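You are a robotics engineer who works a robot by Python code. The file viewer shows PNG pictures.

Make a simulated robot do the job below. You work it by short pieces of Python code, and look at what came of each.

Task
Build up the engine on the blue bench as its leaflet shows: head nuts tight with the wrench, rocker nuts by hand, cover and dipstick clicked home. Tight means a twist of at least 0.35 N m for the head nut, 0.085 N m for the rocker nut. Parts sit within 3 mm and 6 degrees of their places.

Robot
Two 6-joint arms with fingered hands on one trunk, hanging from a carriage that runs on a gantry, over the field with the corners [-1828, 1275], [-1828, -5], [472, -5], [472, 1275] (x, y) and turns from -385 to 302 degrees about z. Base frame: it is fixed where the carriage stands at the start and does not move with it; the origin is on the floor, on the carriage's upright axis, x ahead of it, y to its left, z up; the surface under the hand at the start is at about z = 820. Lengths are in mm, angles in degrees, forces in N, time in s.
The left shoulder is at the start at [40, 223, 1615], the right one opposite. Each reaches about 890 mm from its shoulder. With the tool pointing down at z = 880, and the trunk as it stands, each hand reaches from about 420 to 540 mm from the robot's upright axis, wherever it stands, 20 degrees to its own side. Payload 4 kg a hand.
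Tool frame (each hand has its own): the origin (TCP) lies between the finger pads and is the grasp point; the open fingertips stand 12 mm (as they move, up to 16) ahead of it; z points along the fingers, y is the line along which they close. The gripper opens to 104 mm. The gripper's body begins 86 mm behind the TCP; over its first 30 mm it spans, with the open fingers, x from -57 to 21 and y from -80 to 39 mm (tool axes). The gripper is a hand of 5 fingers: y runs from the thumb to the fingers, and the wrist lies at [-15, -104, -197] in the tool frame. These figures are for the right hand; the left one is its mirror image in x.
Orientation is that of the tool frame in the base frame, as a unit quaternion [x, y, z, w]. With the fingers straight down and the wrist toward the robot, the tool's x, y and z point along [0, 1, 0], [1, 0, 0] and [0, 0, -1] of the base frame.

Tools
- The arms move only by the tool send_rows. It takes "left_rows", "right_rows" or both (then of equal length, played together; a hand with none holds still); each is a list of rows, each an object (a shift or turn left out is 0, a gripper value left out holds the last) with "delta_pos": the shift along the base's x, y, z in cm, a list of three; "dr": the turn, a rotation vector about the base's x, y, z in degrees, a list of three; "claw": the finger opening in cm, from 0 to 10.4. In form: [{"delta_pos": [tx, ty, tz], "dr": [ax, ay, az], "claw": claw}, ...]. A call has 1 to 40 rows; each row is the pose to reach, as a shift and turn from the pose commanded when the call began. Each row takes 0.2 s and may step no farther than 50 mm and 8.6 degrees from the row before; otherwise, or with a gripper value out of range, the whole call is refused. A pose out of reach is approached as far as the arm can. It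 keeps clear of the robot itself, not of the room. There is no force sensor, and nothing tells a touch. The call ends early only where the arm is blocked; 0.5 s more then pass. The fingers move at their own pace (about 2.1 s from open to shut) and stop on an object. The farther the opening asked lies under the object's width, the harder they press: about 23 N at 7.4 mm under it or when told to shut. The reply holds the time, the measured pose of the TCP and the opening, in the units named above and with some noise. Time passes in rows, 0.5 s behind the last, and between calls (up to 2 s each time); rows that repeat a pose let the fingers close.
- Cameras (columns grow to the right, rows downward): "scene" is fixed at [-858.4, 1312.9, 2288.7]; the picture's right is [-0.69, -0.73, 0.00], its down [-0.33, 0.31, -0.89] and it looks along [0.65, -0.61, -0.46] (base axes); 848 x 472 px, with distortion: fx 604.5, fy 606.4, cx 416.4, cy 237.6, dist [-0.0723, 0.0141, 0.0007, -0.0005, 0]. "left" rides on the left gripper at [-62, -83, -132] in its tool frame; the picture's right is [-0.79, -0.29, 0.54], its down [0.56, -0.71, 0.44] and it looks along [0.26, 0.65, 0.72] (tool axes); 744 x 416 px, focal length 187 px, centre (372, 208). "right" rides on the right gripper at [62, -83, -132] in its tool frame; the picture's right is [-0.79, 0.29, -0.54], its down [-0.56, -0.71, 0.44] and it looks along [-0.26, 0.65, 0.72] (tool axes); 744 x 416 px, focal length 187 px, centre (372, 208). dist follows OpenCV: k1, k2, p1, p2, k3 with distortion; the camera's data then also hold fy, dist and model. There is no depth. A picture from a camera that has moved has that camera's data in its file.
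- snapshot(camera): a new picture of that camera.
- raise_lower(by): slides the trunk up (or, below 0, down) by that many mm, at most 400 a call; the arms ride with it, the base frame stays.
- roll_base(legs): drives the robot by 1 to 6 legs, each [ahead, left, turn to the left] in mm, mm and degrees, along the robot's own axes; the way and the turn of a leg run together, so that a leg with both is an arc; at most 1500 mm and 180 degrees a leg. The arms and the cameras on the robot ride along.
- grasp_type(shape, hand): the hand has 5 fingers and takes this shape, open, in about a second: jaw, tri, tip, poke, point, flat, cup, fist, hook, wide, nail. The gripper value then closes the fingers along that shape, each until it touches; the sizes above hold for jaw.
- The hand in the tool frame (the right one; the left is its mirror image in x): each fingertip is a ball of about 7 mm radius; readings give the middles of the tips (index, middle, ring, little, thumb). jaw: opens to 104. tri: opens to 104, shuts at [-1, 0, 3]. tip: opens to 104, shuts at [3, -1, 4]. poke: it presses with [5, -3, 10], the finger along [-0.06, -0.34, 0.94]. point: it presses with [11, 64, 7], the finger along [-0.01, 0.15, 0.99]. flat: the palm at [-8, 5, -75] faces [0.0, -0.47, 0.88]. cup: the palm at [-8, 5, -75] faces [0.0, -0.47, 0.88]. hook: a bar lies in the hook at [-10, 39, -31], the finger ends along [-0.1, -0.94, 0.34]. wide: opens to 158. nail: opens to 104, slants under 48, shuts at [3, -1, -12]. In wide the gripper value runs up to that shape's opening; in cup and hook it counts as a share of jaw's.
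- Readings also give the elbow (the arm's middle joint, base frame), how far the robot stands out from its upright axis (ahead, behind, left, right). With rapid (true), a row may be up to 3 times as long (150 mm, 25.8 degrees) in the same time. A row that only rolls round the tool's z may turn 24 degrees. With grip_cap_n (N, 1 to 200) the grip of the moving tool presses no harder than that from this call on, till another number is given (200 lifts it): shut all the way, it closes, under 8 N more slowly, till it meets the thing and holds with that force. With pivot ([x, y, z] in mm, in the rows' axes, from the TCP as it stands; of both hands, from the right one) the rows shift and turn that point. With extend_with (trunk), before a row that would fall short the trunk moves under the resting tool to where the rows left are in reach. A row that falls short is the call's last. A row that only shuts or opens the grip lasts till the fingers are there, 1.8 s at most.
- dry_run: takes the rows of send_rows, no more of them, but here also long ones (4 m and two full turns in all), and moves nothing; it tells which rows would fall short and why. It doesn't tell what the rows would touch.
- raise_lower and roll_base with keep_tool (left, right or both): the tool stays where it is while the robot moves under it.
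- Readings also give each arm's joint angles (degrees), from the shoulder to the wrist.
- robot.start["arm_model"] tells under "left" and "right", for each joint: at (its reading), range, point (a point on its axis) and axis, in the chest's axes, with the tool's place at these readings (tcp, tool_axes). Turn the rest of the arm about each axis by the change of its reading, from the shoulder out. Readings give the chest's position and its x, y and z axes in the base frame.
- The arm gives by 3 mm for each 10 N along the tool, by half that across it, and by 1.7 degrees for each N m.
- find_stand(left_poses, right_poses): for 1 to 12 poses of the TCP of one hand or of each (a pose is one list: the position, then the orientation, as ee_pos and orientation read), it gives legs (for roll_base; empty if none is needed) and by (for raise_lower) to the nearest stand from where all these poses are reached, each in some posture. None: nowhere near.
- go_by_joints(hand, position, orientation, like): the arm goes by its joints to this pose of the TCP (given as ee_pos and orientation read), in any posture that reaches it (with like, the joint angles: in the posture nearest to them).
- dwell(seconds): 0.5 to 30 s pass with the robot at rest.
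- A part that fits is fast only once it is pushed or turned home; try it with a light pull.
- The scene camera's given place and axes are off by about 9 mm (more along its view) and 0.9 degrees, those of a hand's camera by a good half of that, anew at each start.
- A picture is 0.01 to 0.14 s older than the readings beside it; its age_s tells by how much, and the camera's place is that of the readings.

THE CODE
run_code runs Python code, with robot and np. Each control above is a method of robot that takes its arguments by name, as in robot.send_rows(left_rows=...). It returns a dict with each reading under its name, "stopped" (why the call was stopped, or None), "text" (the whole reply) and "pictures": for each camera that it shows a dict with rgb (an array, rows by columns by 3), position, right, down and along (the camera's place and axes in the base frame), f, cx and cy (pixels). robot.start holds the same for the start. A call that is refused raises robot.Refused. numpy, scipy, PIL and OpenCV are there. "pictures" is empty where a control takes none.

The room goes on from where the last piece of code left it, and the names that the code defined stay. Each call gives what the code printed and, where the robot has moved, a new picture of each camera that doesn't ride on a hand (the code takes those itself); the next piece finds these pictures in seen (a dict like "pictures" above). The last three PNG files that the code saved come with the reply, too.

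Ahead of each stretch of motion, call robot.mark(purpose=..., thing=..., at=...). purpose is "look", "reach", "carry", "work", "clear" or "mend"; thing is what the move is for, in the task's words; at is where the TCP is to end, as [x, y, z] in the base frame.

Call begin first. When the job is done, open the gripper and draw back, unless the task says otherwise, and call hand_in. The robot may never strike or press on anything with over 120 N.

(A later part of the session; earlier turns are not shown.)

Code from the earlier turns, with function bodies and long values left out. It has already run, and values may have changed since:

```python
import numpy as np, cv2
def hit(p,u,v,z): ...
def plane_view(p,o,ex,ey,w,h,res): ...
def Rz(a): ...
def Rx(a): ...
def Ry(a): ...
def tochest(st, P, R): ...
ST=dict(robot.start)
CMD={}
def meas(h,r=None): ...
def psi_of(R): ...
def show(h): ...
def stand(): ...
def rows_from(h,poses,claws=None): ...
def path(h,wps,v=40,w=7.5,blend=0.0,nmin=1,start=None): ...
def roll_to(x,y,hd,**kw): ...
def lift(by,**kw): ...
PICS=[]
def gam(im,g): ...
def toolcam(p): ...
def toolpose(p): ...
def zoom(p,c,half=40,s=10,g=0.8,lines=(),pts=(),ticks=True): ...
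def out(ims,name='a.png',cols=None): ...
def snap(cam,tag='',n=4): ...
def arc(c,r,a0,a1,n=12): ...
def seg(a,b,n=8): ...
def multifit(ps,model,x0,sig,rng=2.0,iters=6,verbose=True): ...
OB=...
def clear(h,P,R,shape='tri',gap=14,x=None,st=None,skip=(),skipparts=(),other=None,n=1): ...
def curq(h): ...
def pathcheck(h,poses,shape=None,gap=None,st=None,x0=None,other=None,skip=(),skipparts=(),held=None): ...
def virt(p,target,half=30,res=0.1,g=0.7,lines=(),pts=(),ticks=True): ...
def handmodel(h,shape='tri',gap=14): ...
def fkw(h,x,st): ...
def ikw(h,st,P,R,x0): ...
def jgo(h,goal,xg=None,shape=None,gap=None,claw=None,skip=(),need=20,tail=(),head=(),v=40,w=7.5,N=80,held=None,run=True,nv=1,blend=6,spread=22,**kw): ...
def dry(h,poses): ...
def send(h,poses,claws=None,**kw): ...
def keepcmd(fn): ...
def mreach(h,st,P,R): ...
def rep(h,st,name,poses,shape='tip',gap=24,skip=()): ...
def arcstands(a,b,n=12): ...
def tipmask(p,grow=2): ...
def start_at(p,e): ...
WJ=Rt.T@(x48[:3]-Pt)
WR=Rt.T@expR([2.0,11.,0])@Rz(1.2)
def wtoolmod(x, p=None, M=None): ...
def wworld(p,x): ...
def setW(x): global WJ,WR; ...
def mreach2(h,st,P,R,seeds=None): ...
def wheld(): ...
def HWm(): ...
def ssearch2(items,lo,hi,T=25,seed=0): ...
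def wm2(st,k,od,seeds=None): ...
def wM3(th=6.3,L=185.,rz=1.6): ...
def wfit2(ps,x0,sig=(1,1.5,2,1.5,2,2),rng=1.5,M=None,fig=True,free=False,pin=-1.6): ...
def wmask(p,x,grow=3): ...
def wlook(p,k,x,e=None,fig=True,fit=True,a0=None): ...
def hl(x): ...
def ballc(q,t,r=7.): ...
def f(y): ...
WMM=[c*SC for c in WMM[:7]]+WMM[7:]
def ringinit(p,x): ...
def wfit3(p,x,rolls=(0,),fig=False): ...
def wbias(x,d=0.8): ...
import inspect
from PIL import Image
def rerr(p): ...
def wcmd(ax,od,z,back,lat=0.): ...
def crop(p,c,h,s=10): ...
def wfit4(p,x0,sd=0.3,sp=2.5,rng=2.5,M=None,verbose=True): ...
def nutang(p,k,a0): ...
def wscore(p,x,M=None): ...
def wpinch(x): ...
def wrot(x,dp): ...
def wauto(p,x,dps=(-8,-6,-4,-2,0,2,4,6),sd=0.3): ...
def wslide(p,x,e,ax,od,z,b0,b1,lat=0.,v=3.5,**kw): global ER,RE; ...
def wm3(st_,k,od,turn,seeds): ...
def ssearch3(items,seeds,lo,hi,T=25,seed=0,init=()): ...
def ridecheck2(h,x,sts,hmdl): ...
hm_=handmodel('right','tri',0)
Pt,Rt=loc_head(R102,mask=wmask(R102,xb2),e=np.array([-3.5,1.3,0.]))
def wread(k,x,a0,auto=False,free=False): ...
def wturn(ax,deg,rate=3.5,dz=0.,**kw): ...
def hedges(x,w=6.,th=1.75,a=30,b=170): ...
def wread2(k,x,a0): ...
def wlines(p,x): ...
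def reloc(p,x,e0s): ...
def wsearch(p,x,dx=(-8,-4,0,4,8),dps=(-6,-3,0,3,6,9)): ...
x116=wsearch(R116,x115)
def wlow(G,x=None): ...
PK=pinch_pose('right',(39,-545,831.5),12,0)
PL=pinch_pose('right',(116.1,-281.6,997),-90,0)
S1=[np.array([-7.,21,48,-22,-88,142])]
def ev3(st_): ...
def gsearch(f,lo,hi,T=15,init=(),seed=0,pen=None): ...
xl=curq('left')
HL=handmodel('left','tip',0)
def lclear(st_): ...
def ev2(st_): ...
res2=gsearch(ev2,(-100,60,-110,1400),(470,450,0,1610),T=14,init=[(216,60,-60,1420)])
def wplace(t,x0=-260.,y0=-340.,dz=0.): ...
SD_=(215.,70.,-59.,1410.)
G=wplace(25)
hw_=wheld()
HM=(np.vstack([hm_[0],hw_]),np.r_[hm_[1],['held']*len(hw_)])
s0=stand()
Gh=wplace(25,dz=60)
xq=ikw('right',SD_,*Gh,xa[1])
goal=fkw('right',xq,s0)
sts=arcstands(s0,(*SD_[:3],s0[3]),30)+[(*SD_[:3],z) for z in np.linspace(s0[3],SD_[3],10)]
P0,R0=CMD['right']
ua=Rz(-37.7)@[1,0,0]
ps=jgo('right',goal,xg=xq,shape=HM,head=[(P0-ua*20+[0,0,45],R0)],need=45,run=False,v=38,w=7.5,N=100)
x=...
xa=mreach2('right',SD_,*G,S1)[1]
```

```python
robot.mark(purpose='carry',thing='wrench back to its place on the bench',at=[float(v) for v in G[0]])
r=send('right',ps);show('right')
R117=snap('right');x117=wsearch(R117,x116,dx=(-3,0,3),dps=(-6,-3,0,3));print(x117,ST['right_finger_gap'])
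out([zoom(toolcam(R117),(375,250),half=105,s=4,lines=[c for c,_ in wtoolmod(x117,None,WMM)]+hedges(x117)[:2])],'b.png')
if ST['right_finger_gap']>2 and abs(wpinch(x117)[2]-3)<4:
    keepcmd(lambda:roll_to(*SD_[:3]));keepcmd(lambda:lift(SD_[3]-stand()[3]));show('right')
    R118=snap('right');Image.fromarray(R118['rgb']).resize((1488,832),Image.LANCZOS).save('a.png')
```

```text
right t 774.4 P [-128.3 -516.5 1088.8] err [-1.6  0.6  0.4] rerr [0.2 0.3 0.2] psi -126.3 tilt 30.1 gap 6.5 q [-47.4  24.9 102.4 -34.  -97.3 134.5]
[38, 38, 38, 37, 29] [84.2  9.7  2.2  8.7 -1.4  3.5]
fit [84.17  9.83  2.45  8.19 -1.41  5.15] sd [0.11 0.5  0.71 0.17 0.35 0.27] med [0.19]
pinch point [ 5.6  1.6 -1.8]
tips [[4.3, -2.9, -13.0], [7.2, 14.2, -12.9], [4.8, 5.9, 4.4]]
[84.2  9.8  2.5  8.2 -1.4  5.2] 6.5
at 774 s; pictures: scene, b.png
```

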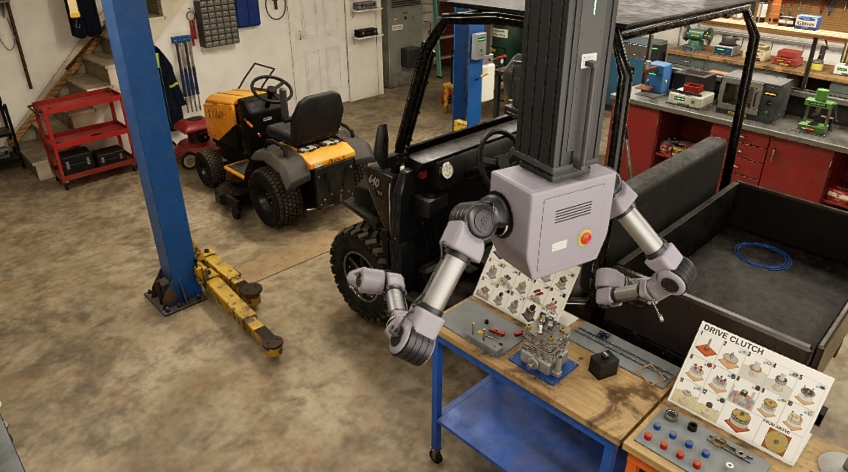

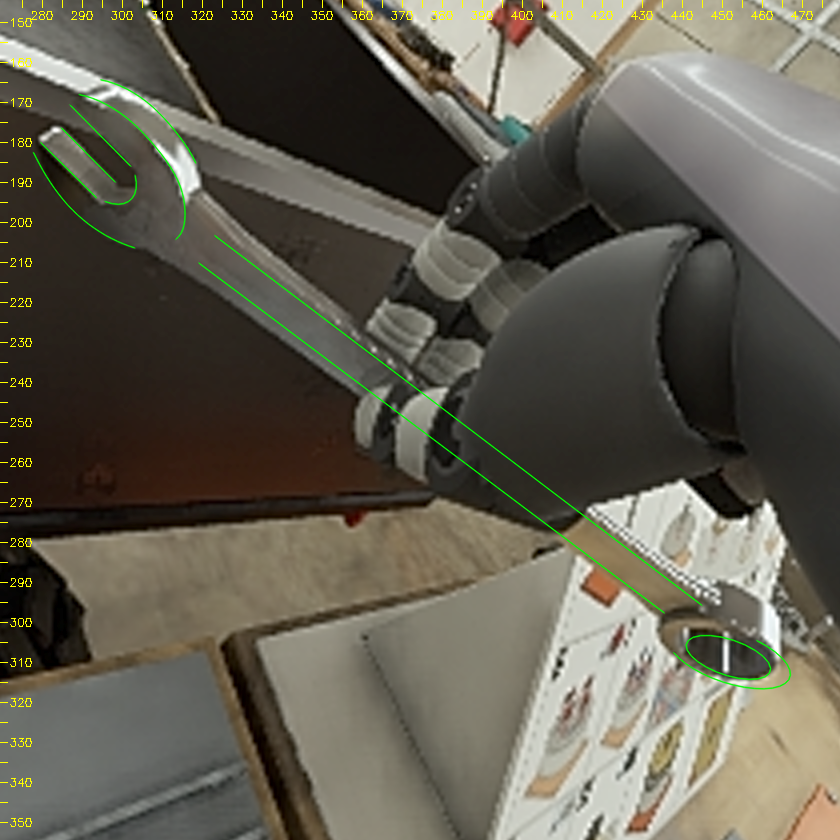

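```python
keepcmd(lambda:roll_to(*SD_[:3]));keepcmd(lambda:lift(SD_[3]-stand()[3]));show('right')
R118=snap('right');Image.fromarray(R118['rgb']).resize((1488,832),Image.LANCZOS).save('a.png')
def wfitY(p,x,ypin):
    y=wauto(p,x,dps=(-4,-2,0,2,4));y=ringinit(p,y);y=wfit4(p,y,rng=1.2,verbose=False)
    for _ in range(3):
        d=(ypin-wpinch(y)[1])/0.62;y=wfit4(p,wbias(y,d),sd=0.1,rng=1.2,verbose=False)
    return y
tp=R118['tips'];print(tp[[0,1,4]],ST['right_finger_gap'])
x118=wfitY(R118,wbias(x116,1),((tp[0,1]+tp[1,1])/2+tp[4,1])/2-0.8);print(x118,wpinch(x118))
out([zoom(toolcam(R118),(375,250),half=105,s=4,lines=[c for c,_ in wtoolmod(x118,None,WMM)]+hedges(x118)[:2])],'b.png')
```

```text
stand [ 215.1   67.8  -59.3 1604.6]
stand [ 215.8   68.3  -59.3 1410.8]
right t 779.9 P [-248.8 -254.6  896.1] err [2.2 2.8 0.9] rerr [0.4 0.  0.2] psi -171.5 tilt 30.0 gap 6.4 q [-47.6  24.9 102.5 -34.  -97.3 134.5]
[[ 6.2 14.7  2.8]
 [-9.9 12.2  3.5]
 [ 0.2 -3.7  2.3]] 6.4
scores [40. 41. 31. 30. 23.] x [84.1  9.2  4.3  5.3 -2.4  2.9] pinch [5.1 4.9 3. ]
[83.2  2.  -5.6  1.1  0.7  6.1] [  4.3   3.7 -11.3]
at 780 s; pictures: scene, a.png, b.png
```

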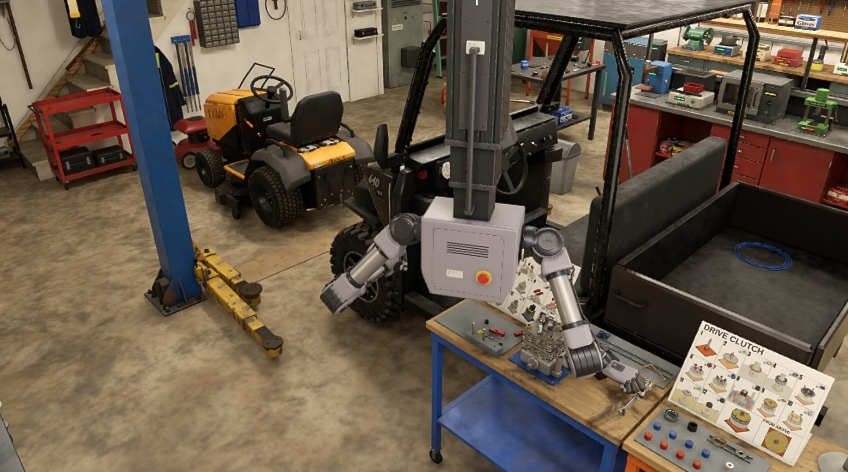

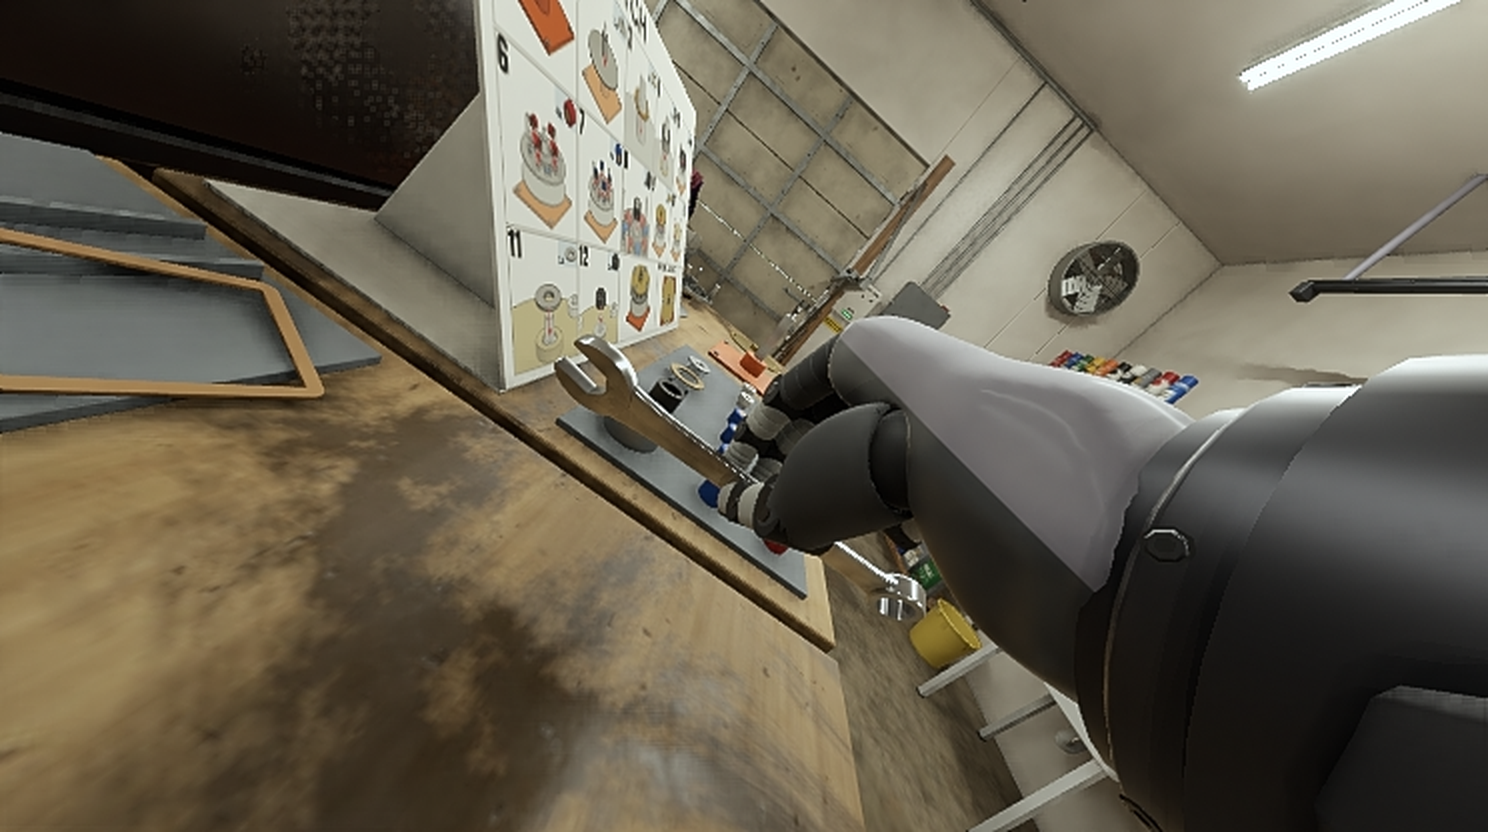

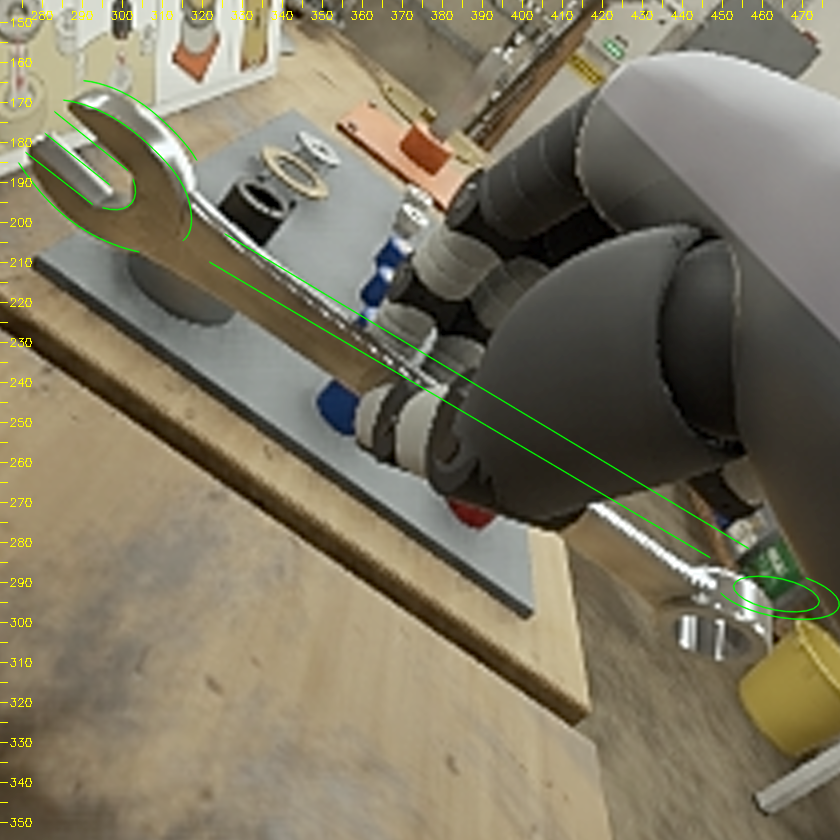

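```python
x118=np.array([84.1,9.2,4.3,5.3,-2.4,2.9]);setW(x118)
G=wplace(25);e_=np.array([1.5,2.0,0.9]);Gc=(G[0]-e_-[0,0,0.5],G[1])
ps=path('right',[(Gc[0]+[0,0,8],Gc[1])],v=22,w=4);ps+=path('right',[Gc],v=4,start=ps[-1])
print(len(ps),G[0],dry('right',ps)[0],clear('right',*G,'tri',3,x=ikw('right',stand(),*G,curq('right')),st=stand(),skip=('table',)))
tips=R118['tips'][[0,1,4]];print((G[0]+tips@G[1].T)[:,2]-827)
r=send('right',ps)
robot.mark(purpose='clear',thing='wrench, let go at its place',at=[float(v) for v in Gc[0]+[0,0,70]])
rel=[(Gc[0]+[0,0,1.0],Gc[1]),(Gc[0]+[0,0,3.5],Gc[1]),(Gc[0]+[1,0,6],Gc[1]),(Gc[0]+[2,0,8],Gc[1])]
r=send('right',rel,[16,24,30,30])
R119=snap('right');Image.fromarray(R119['rgb']).resize((1488,832),Image.LANCZOS).save('a.png');show('right')
```

```text
8 [-249.9 -258.8  836.5] True (21.0, 'cover', 'camera')
[13.9 11.7  5.7]
right t 783.5 P [-249.4 -257.6  843.3] err [0.  3.2 0.2] rerr [0.2 0.1 0.3] psi -173.3 tilt 27.5 gap 29.2 q [-41.7  21.4  91.5 -34.7 -90.  137. ]
at 783 s; pictures: scene, a.png
```

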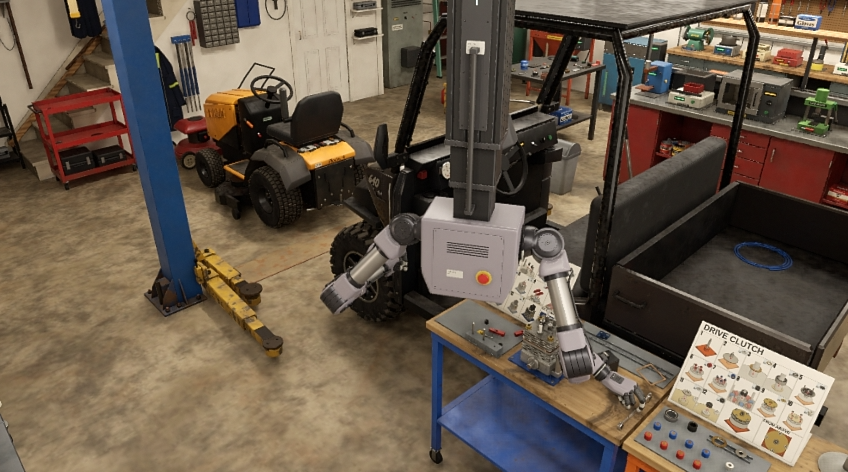

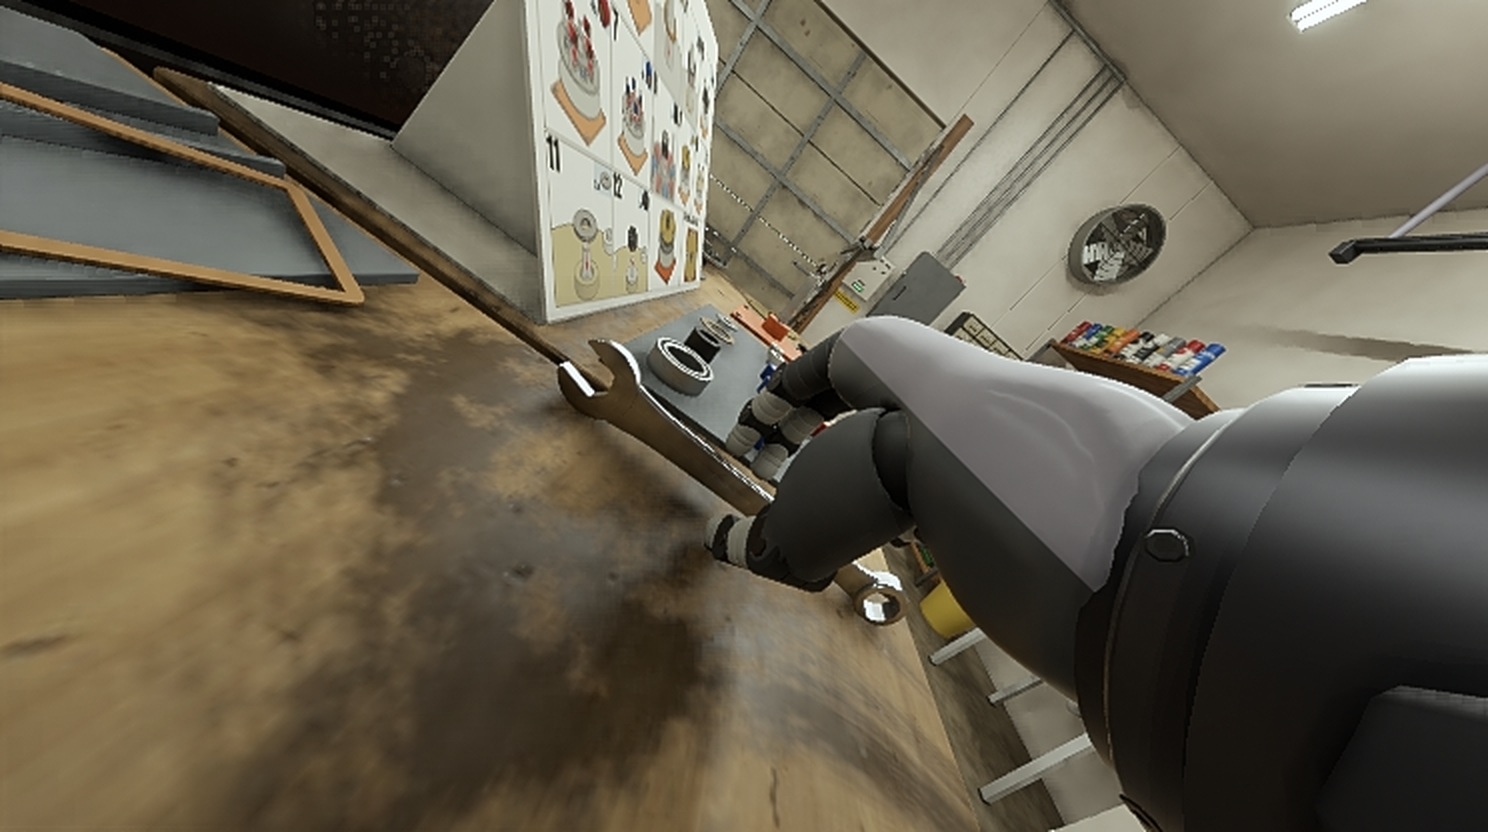

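```python
c=[]
for rl in (10,20,27,35):
    for dy in (-2,2,6):
        for dz in (2,6,10):
            y=wfit4(R119,np.r_[84,9+dy,4.3+dz,5.3,rl,2.9],sd=3,rng=2.2,verbose=False,M=WMM[:7]);c.append((wscore(R119,y,WMM[:7]),y))
            y=wfit4(R119,np.r_[84,9+dy,4.3+dz,5.3,-rl,2.9],sd=3,rng=2.2,verbose=False,M=WMM[:7]);c.append((wscore(R119,y,WMM[:7]),y))
c.sort(key=lambda t:-t[0])
for s_,y in c[:4]:
    X,Rw=wworld(R119,y);print(round(s_),y,X.round(1),Rw[:,2].round(2),Rw[:,1].round(2))
y=c[0][1]
out([zoom(toolcam(R119),(375,250),half=105,s=4,lines=[c_ for c_,_ in wtoolmod(y,None,WMM)]+hedges(y)[:2])],'b.png')
print(hit(R119,(291,205),820),hit(R119,(436,311),820))
Pt,Rt=toolpose(R119);print(Pt+R119['tips'][[0,1,4]]@Rt.T)
```

```text
46 [ 84.   20.3  17.7   7.8 -26.1   0.9] [-267.  -344.6  836.5] [ 1. -0. -0.] [ 0.   1.  -0.1]
46 [ 84.1  20.5  18.    8.1 -26.6   1.5] [-267.3 -344.7  836.3] [ 1. -0. -0.] [ 0.   1.  -0.1]
46 [ 84.   20.4  17.7   7.7 -26.1   0.9] [-267.1 -344.7  836.5] [ 1. -0. -0.] [ 0.   1.  -0.1]
46 [ 84.   20.5  18.    7.6 -26.3   0.9] [-267.3 -344.7  836.3] [ 1. -0. -0.] [ 0.   1.  -0.1]
Traceback (most recent call last):
  File "code457", line 12, in <module>
    print(hit(R119,(291,205),820),hit(R119,(436,311),820))
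          ~~~^^^^^^^^^^^^^^^^^^^^
TypeError: hit() missing 1 required positional argument: 'z'
at 783 s; pictures: b.png
```

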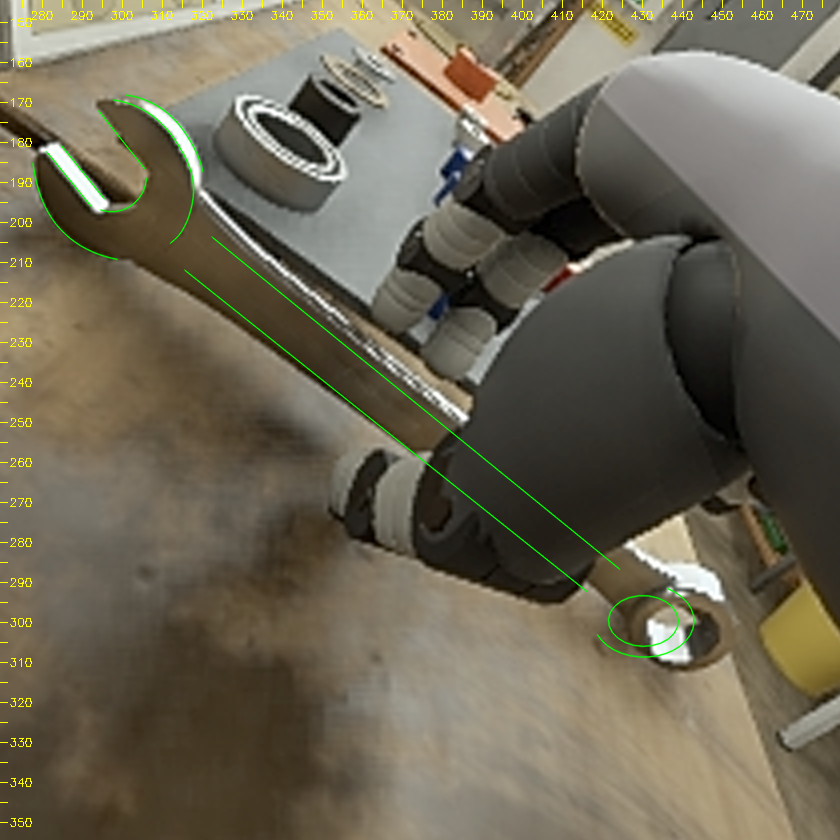

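```python
P0,R0=CMD['right'];e_=np.array([0.7,2.5,0.5]);fc=np.array([-2,22.,3.])
F0=P0+e_+R0@fc;R1=Ry(-22)@R0;print(F0,R1[:,2])
if R1[2,2]>-0.98: R1=Ry(22)@R0
at=lambda x,z,R:(np.array([x,F0[1],z])-e_-R@fc,R)
ps=path('right',[at(-277,841.5,R1)],v=10,w=7)
ps+=path('right',[at(-252,841.,R1)],v=6,start=ps[-1])
ps+=path('right',[at(-252,900,R1)],v=25,start=ps[-1])
print(len(ps),R1[:,2],dry('right',ps)[0],pathcheck('right',[(P+e_,R) for P,R in ps],'tri',30))
robot.mark(purpose='mend',thing='wrench: lay it flat from its edge',at=[float(v) for v in ps[-1][0]])
r=send('right',ps)
R120=snap('right');Image.fromarray(R120['rgb']).resize((1488,832),Image.LANCZOS).save('a.png');show('right')
out([gam(plane_view(R120,[-320,-120,824],[1,0,0],[0,-1,0],150,260,0.3),0.8)],'b.png')
```

```text
[-269.7 -258.6  851. ] [-0.1 -0.1 -1. ]
15 [-0.1 -0.1 -1. ] True {'margin': 0.2, 'clear': (2.5, 'table', 'thumbtip', 0), 'jump': 7, 'n': 15, 'x': array([-65.8,  48.7, 119.6,  -1.4, -84.8, 156.9])}
right t 787.0 P [-229.4 -257.7  899.4] err [ 1.   3.1 -1.1] rerr [ 0.2 -0.   0.6] psi -174.0 tilt 6.5 gap 30.0 q [-66.   48.7 119.3  -1.5 -84.2 156.5]
at 787 s; pictures: scene, a.png, b.png
```

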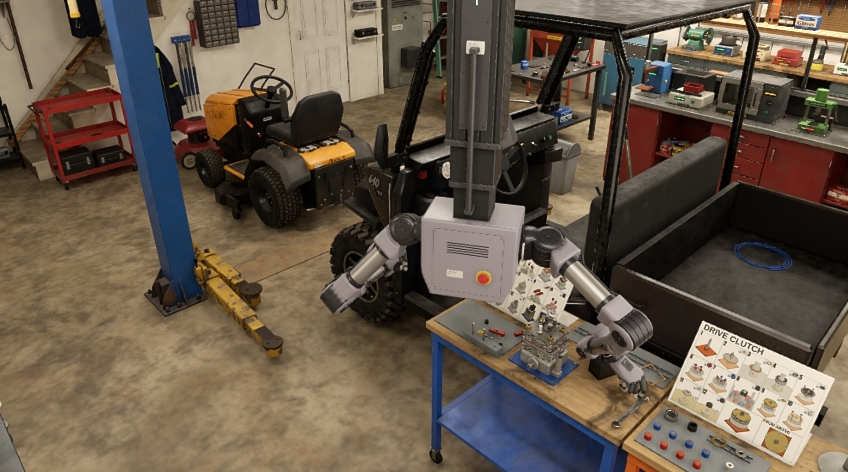

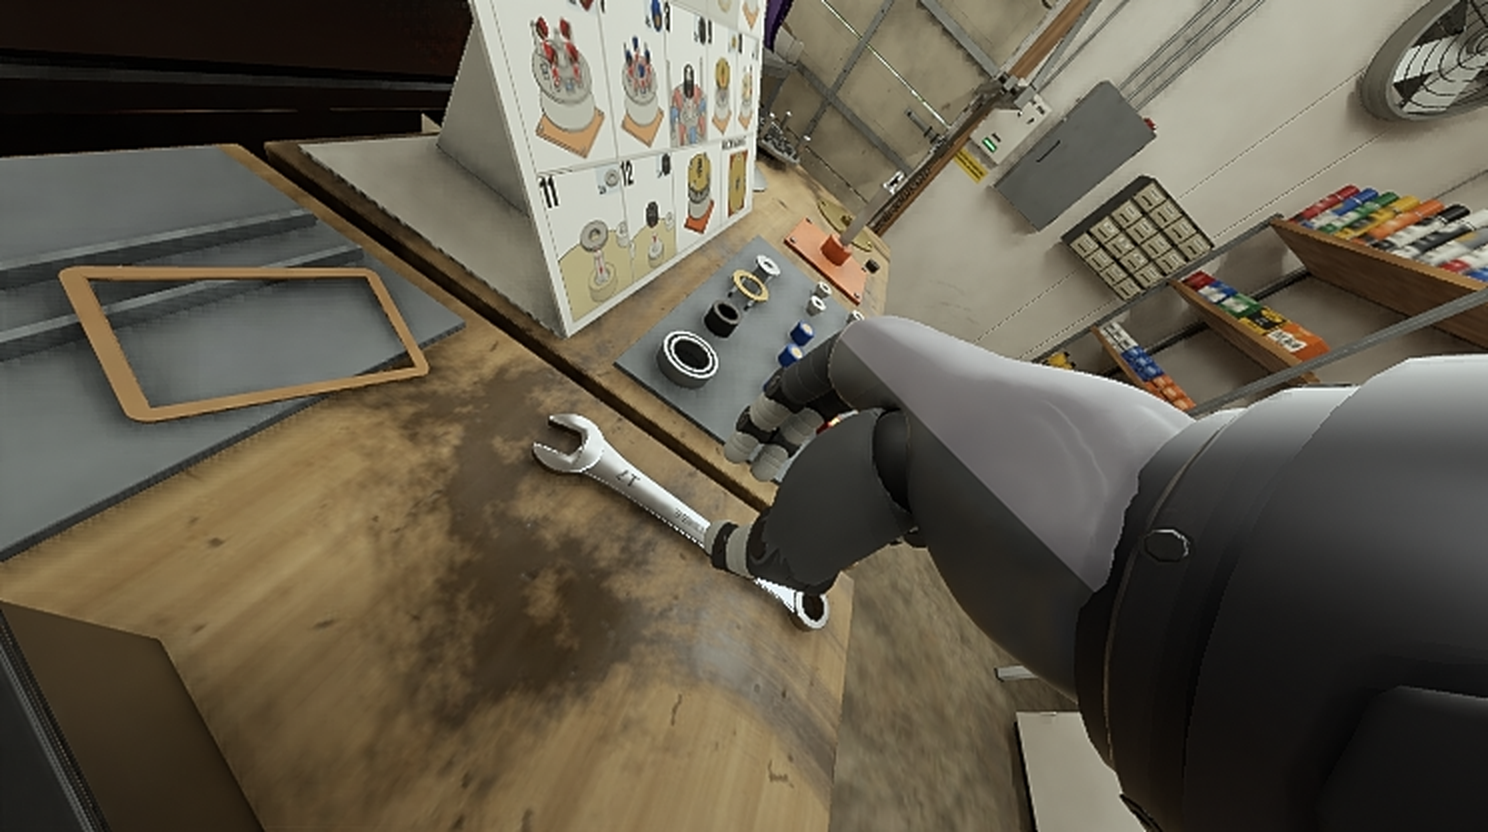

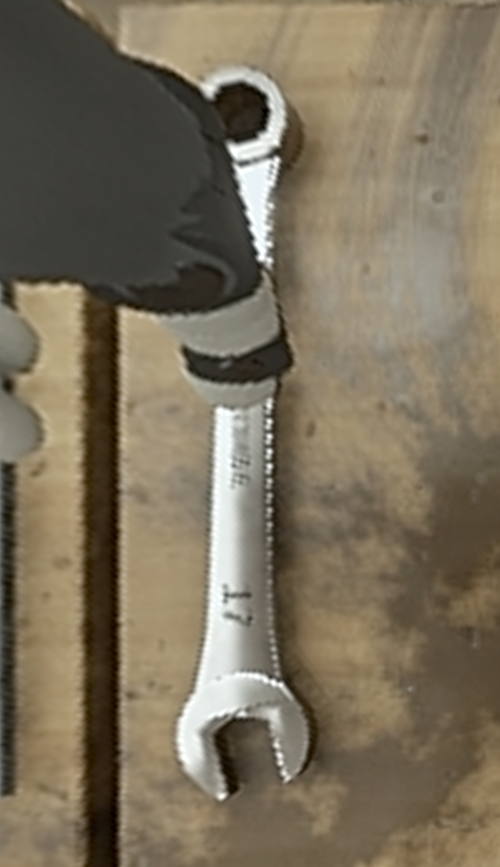

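```python
OB['wrench']=('b',np.array([-247,-247,825.]),np.array([19,108,5.]),np.eye(3))
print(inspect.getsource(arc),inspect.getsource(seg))
# plate frame: origin between the large holes on the top face, x along the hole pair, +y toward the large-hole edge, z up
def gpM(d):
    W,Lf,Lb,s,rL,rS,sp=d;cs=[]
    for sx in (-1,1):
        cs.append(arc((sx*sp,0,0),rL,0,360));cs.append(arc((sx*sp,-s,0),rS,0,360))
        cs.append(seg((sx*W,Lf-5,0),(sx*W,-Lb+5,0)))
    cs+=[seg((-W+5,Lf,0),(W-5,Lf,0)),seg((-W+5,-Lb,0),(W-5,-Lb,0))]
    return cs
def gpR(x): return Rz(x[3])@Rx(x[4])@Ry(x[5])
def gpmod(x,p,d=None):
    R=gpR(x);return [(x[:3]+c@R.T,0) for c in gpM(x[6:] if d is None else d)]
ps_=[PICS[i] for i in (62,63)]
for p in ps_: p['mask']=None
x0=np.r_[27.5,-548,832.5,102,0,-12,25,9,34,26,8,5.2,17]
out([virt(p,(39,-545,831),half=36,res=0.1,lines=[c for c,_ in gpmod(x0,p)]) for p in ps_],'a.png');print([(p['cam'],p['t'],p['position'].round()) for p in ps_])
```

```text
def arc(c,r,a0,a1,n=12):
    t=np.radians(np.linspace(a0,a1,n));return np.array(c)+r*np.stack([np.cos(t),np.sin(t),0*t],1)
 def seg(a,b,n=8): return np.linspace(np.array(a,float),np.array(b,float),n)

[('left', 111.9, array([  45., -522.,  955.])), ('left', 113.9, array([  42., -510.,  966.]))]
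at 787 s; pictures: a.png
```

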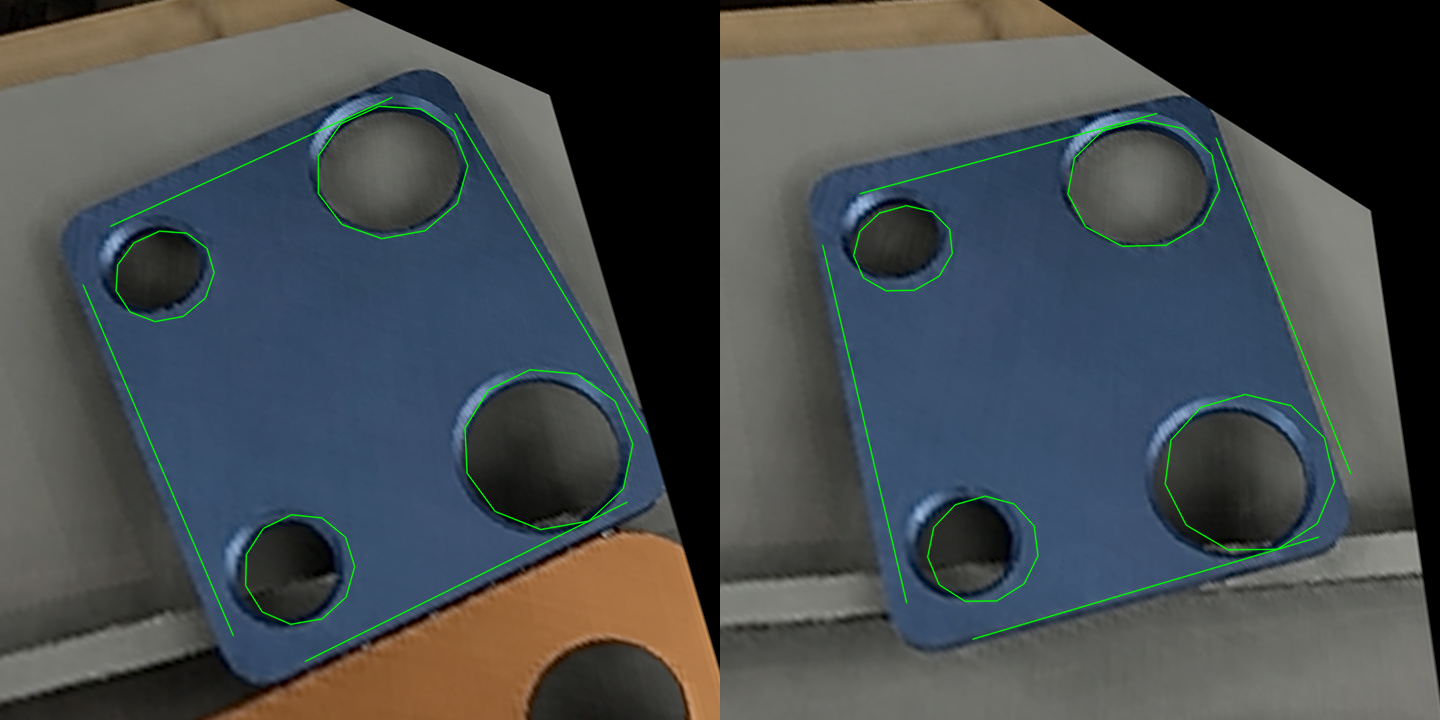

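```python
def gpM(d):
    W,Lf,Lb,s,rL,rS,sp,zc=d;cs=[]
    for sx in (-1,1):
        cs.append(arc((sx*sp,0,zc),rL,0,360,28));cs.append(arc((sx*sp,-s,zc),rS,0,360,20))
        cs.append(seg((sx*W,Lf-5,0),(sx*W,-Lb+5,0),14))
    cs+=[seg((-W+5,Lf,0),(W-5,Lf,0),14),seg((-W+5,-Lb,0),(W-5,-Lb,0),14)]
    return cs
x0=np.r_[28.2,-548.3,832.5,102,0,-12,26.5,9.5,35,26,7.3,4.4,17,-1.5]
GP={}
for p in ps_:
    x=multifit([p],gpmod,x0,(2,2,4,3,4,4,1,1,1,0.03,0.5,0.5,0.03,0.5),rng=4,verbose=False);x=multifit([p],gpmod,x,(2,2,4,3,4,4,1,1,1,0.03,0.5,0.5,0.03,0.5),rng=1.5);GP[p['id']]=x
out([virt(p,(39,-545,831),half=36,res=0.1,lines=[c for c,_ in gpmod(GP[p['id']],p)]) for p in ps_],'a.png')
```

```text
fit [  28.43 -547.47  835.51  100.78   -0.07  -11.49   26.38    8.23   33.72   26.      7.57    4.94   17.01   -0.61] sd [0.04 0.05 0.27 0.06 0.26 0.28 0.06 0.09 0.08 0.03 0.03 0.03 0.03 0.1 ] med [0.16]
fit [  28.71 -547.75  832.48   99.84   -1.37   -9.28   26.27   10.08   33.86   26.      7.51    4.88   17.     -0.69] sd [0.04 0.08 0.32 0.06 0.25 0.28 0.06 0.06 0.09 0.03 0.03 0.03 0.03 0.09] med [0.12]
at 787 s; pictures: a.png
```

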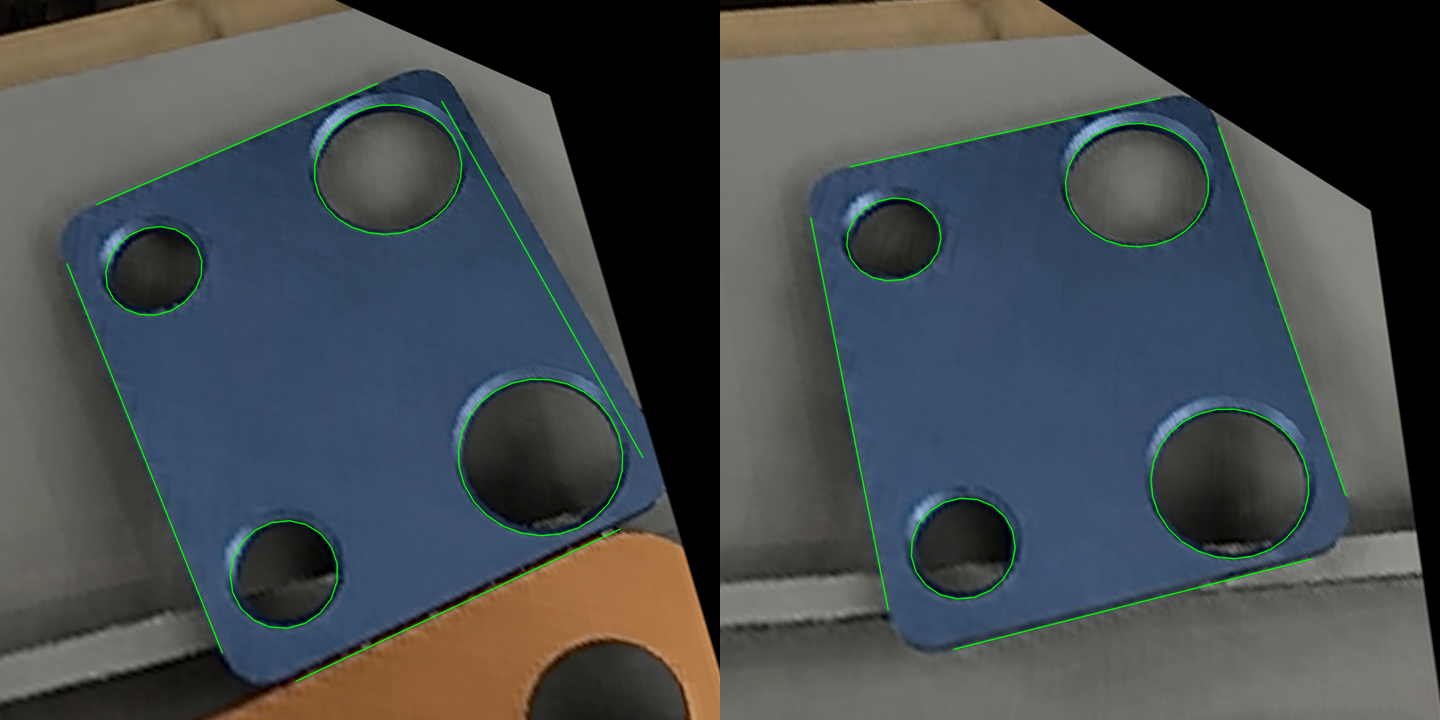

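```python
GD=np.array([26.1,10,33.9,26,7.5,4.9,17,-0.7]);gp=np.r_[28.7,-547.75,832.2,99.8,-1.0,-9.3]
def gp_grasp(gp,up=0.,tilt=None,dzp=-0.1):
    Rp=gpR(gp);c=gp[:3]+Rp@[0,-12,dzp];Rq=Rp if tilt is None else Rz(gp[3])@Rx(gp[4])@Ry(tilt)
    R=Rq@np.diag([1.,-1,-1]);return c-R@[-1,0,3.5]+[0,0,up],R
goal=gp_grasp(gp,40,-7.5);xg_=mreach('right',stand(),*goal)[1];print(goal[0],xg_.round(),ST['right_fingertips'])
P0,R0=CMD['right']
ps=jgo('right',goal,xg=xg_,shape='tri',gap=58,head=[],need=35,run=False,v=45,w=8,N=120,skip=('guide',),tail=[])
print(len(ps),dry('right',ps[:40]))
x=curq('right')
for P,R in ps[::3]:
    x=ikw('right',stand(),P,R,x);print(P.round(),'psi',round(psi_of(R)),'z',R[:,2].round(1),x.round(),clear('right',P,R,'tri',58,x=x,st=stand()))
```

```text
[  40.4 -545.2  875.9] [ 22.  35.  57.  71. -90. -87.] [[7.1, 22.1, 3.2], [-9.8, 22.2, 3.9], [-26.5, -7.5, -55.9], [-41.3, -10.3, -61.7], [0.4, -21.7, 3.1]]
plan (1.0, (36.0, 'rails', 'indextip'), 22) {'margin': 3.6, 'clear': (31.9, 'rails', 'indextip', 26), 'jump': 12, 'n': 27, 'x': array([ 21.7,  35.4,  57.3,  71. , -90. , -86.9])}
27 (False, 'right hand would fall short: row 26, 27 (row 26: joint 6 at its end (1 is at the shoulder); short by 6.0 mm and 110.0 degrees; another posture of the arm reaches the last pose; with extend_with the robot looks for a place from which the rows are in reach)')
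[-225. -279.  896.] psi -171 z [-0.1 -0.  -1. ] [-62.  49. 118.   0. -84. 151.] (58.2, 'wrench', 'middletip')
[-199. -379.  890.] psi -151 z [-0.1  0.1 -1. ] [-44.  51. 109.   8. -83. 116.] (46.5, 'cover', 'thumb')
[-183. -454.  903.] psi -130 z [-0.1  0.3 -0.9] [-27.  52. 100.  17. -82.  82.] (48.9, 'rails', 'indextip')
[-170. -501.  917.] psi -109 z [-0.2  0.4 -0.9] [-14.  51.  92.  26. -82.  49.] (56.2, 'rails', 'indextip')
[-152. -528.  924.] psi -86 z [-0.3  0.5 -0.8] [ -3.  49.  84.  35. -83.  19.] (64.2, 'rails', 'indextip')
[-126. -544.  921.] psi -62 z [-0.3  0.5 -0.8] [  5.  47.  77.  44. -84.  -8.] (54.2, 'bed', 'palm')
[ -90. -552.  910.] psi -38 z [-0.3  0.4 -0.9] [ 11.  44.  71.  52. -85. -33.] (46.5, 'bed', 'palm')
[ -43. -554.  895.] psi -16 z [-0.3  0.3 -0.9] [ 16.  41.  65.  60. -87. -56.] (38.3, 'guide', 'middletip')
[  16. -549.  881.] psi 3 z [-0.1  0.2 -1. ] [ 20.  37.  59.  68. -89. -79.] (23.1, 'guide', 'middletip')
at 787 s; pictures: scene
```

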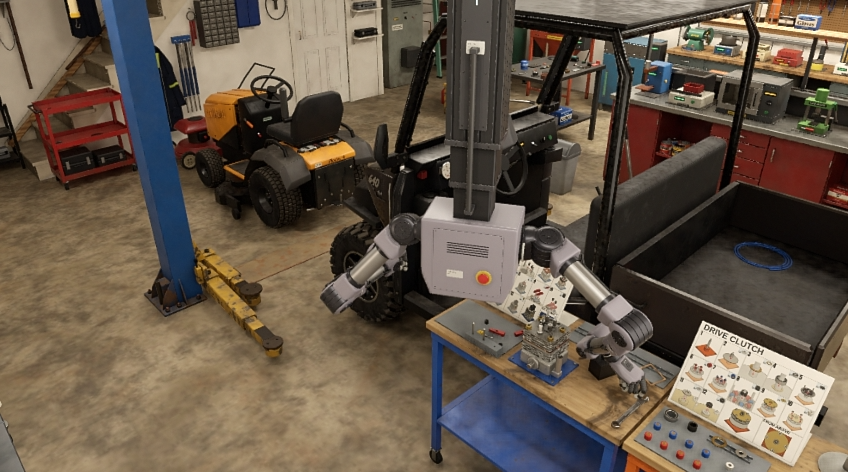

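```python
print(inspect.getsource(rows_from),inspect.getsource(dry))
_rows_old=rows_from
def rows_from(h,poses,claws=None):
    rows=_rows_old(h,poses,claws);prev=np.zeros(3)
    for r in rows:
        v=np.array(r['dr'],float);n=np.linalg.norm(v)
        if n>1e-6:
            alt=v*(n-360)/n
            if np.linalg.norm(alt-prev)<np.linalg.norm(v-prev): v=alt
        r['dr']=[round(float(a),3) for a in v];prev=v
    return rows
print(dry('right',ps))
```

```text
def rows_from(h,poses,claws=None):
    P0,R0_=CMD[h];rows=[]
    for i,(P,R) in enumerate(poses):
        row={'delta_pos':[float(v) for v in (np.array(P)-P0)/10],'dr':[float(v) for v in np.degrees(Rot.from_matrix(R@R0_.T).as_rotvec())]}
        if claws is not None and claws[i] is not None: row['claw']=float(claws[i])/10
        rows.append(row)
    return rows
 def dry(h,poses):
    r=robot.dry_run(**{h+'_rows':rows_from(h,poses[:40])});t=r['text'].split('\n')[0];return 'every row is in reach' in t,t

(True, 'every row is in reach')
at 787 s; pictures: scene
```

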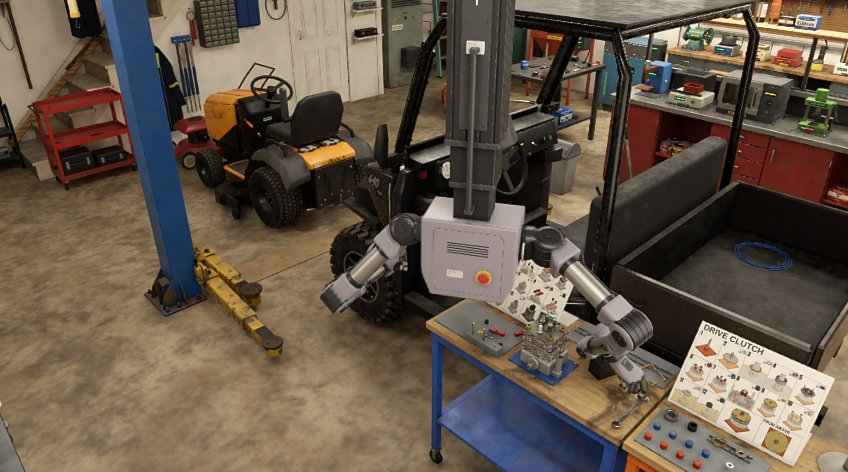

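```python
robot.mark(purpose='reach',thing='guide plate',at=[float(v) for v in gp_grasp(gp,0,-7.5)[0]])
r=send('right',ps,[58]*len(ps),grip_cap_n=6);show('right')
R121=snap('right');R121['mask']=tipmask(R121)
def gpfit(p,x0,sig=(3,3,3,3,2,2),rng=4):
    f=lambda x,p_:gpmod(x,p_,GD)
    x=multifit([p],f,x0,sig,rng=rng,verbose=False);return multifit([p],f,x,sig,rng=1.3)
start_at(R121,meas('right')[0]-CMD['right'][0])
g1=gpfit(R121,gp)
out([virt(R121,(39,-545,831),half=45,res=0.12,lines=[c for c,_ in gpmod(g1,None,GD)]),virt(R121,(39,-545,831),half=45,res=0.12)],'a.png');print(R121['tips'])
```

```text
right t 792.7 P [  39.4 -542.6  875.5] err [-1.   2.6 -0.4] rerr [-0.2  0.1  0.5] psi 10.3 tilt 7.4 gap 56.4 q [ 20.9  35.5  58.6  71.3 -90.  -86.6]
fit [  26.6  -549.5   834.07  101.33   -4.36   -8.34] sd [0.53 0.14 1.19 0.36 0.97 1.2 ] med [0.15]
[[  9.9  36.3   3.9]
 [ -9.9  36.4   4. ]
 [-26.5  -7.5 -55.9]
 [-41.3 -10.3 -61.7]
 [ -0.2 -37.3   3.1]]
at 793 s; pictures: scene, a.png
```

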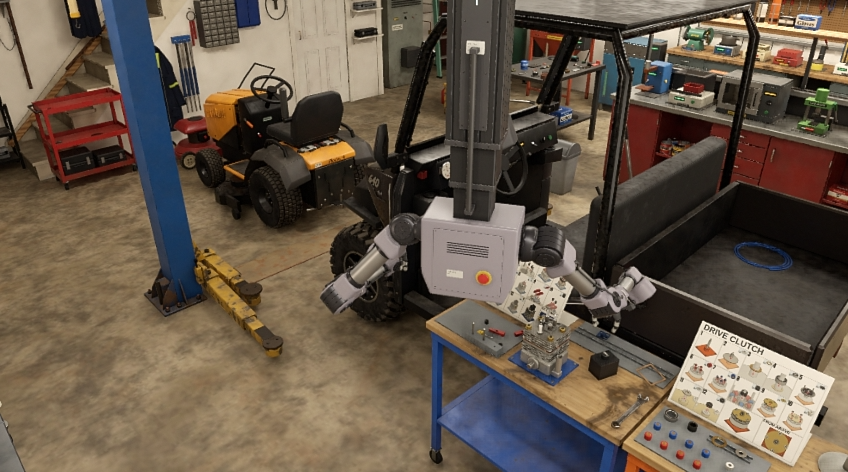

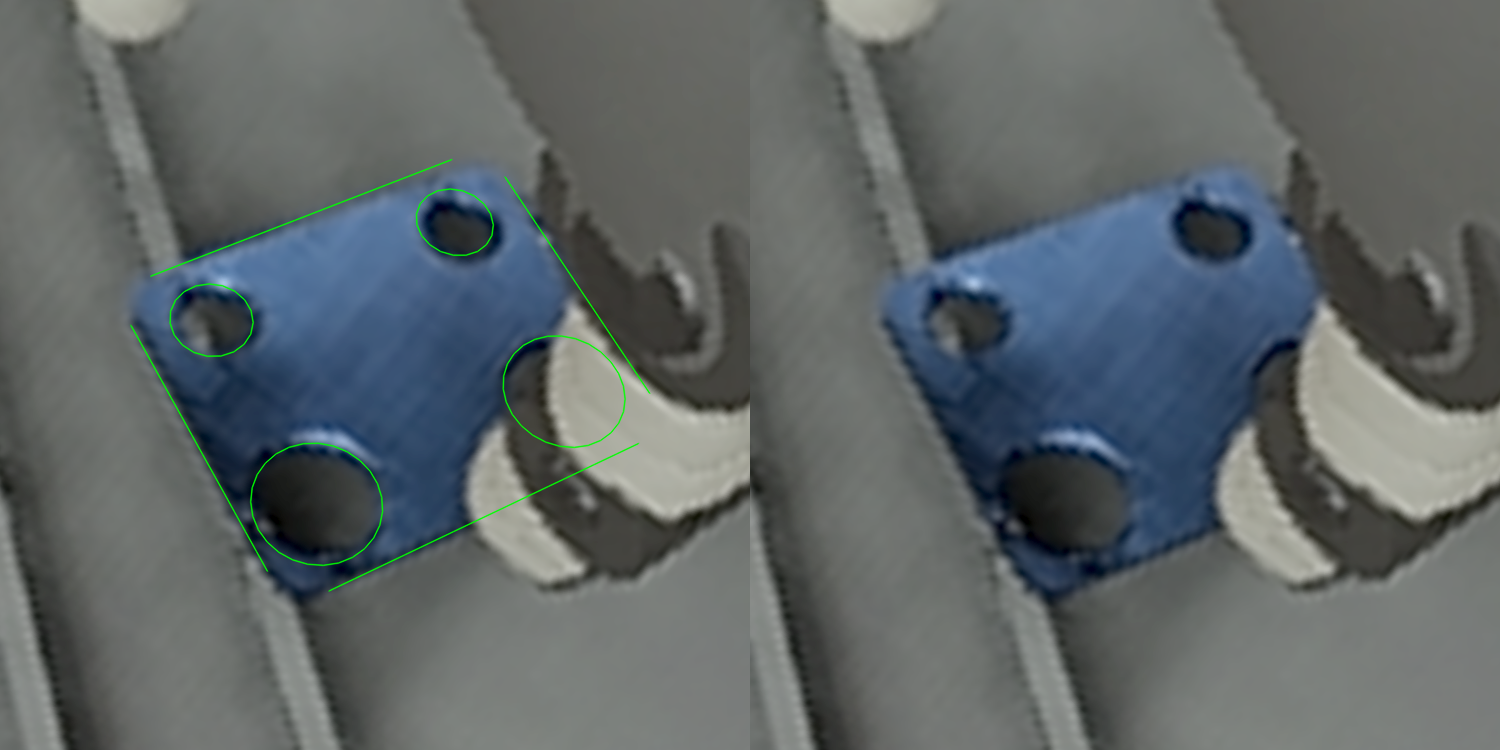

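```python
def gpmod2(x,p,th=3.,holes=True):
    R=gpR(x);W,Lf,Lb=GD[:3];c=(p['position']-x[:3])@R;cs=[]
    for sx in (-1,1):
        z=-th if (c[0]-sx*W)*sx>0 else 0;cs.append(seg((sx*W,Lf-5,z),(sx*W,-Lb+5,z),14))
    cs.append(seg((-W+5,Lf,-th*(c[1]>Lf)),(W-5,Lf,-th*(c[1]>Lf)),14));cs.append(seg((-W+5,-Lb,-th*(c[1]<-Lb)),(W-5,-Lb,-th*(c[1]<-Lb)),14))
    if holes:
        for sx in (-1,1):
            for y_,r_ in ((0,7.5),(-26,4.9)):
                a=np.degrees(np.arctan2(c[1]-y_,c[0]-sx*17));cs.append(arc((sx*17,y_,-0.7),r_,a-70,a+70,10));cs.append(arc((sx*17,y_,-0.9),r_,a+120,a+240,8))
    return [(x[:3]+c_@R.T,0) for c_ in cs]
def bluemask(p,grow=2):
    a=p['rgb'].astype(int);m=((a[...,2]-a[...,0])>18).astype(np.uint8);m=cv2.morphologyEx(m,cv2.MORPH_CLOSE,np.ones((3,3),np.uint8))
    return cv2.dilate(m,np.ones((2*grow+1,2*grow+1),np.uint8))
R121['mask']=bluemask(R121)&(cv2.dilate(tipmask(R121).astype(np.uint8),np.ones((7,7),np.uint8))>0)
for th in (2,3):
    f=lambda x,p_:gpmod2(x,p_,th)
    g1=multifit([R121],f,gp+[0,-1,0,0,0,0],(3,3,2,1.5,0.7,0.7),rng=2.5,verbose=False);g1=multifit([R121],f,g1,(3,3,2,1.5,0.7,0.7),rng=1.2)
rl=[seg((-60,y_,834),(130,y_,834)) for y_ in (-497,-525)]
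out([virt(R121,(39,-545,831),half=45,res=0.12,lines=[c for c,_ in f(g1,R121)]+rl)],'a.png')
```

```text
fit [  26.15 -549.66  834.43   99.88   -1.43   -9.54] sd [0.45 0.13 0.99 0.39 0.6  0.65] med [0.15]
fit [  27.34 -549.9   831.92   99.28   -1.46   -9.18] sd [0.45 0.13 1.   0.36 0.59 0.63] med [0.12]
at 793 s; pictures: a.png
```

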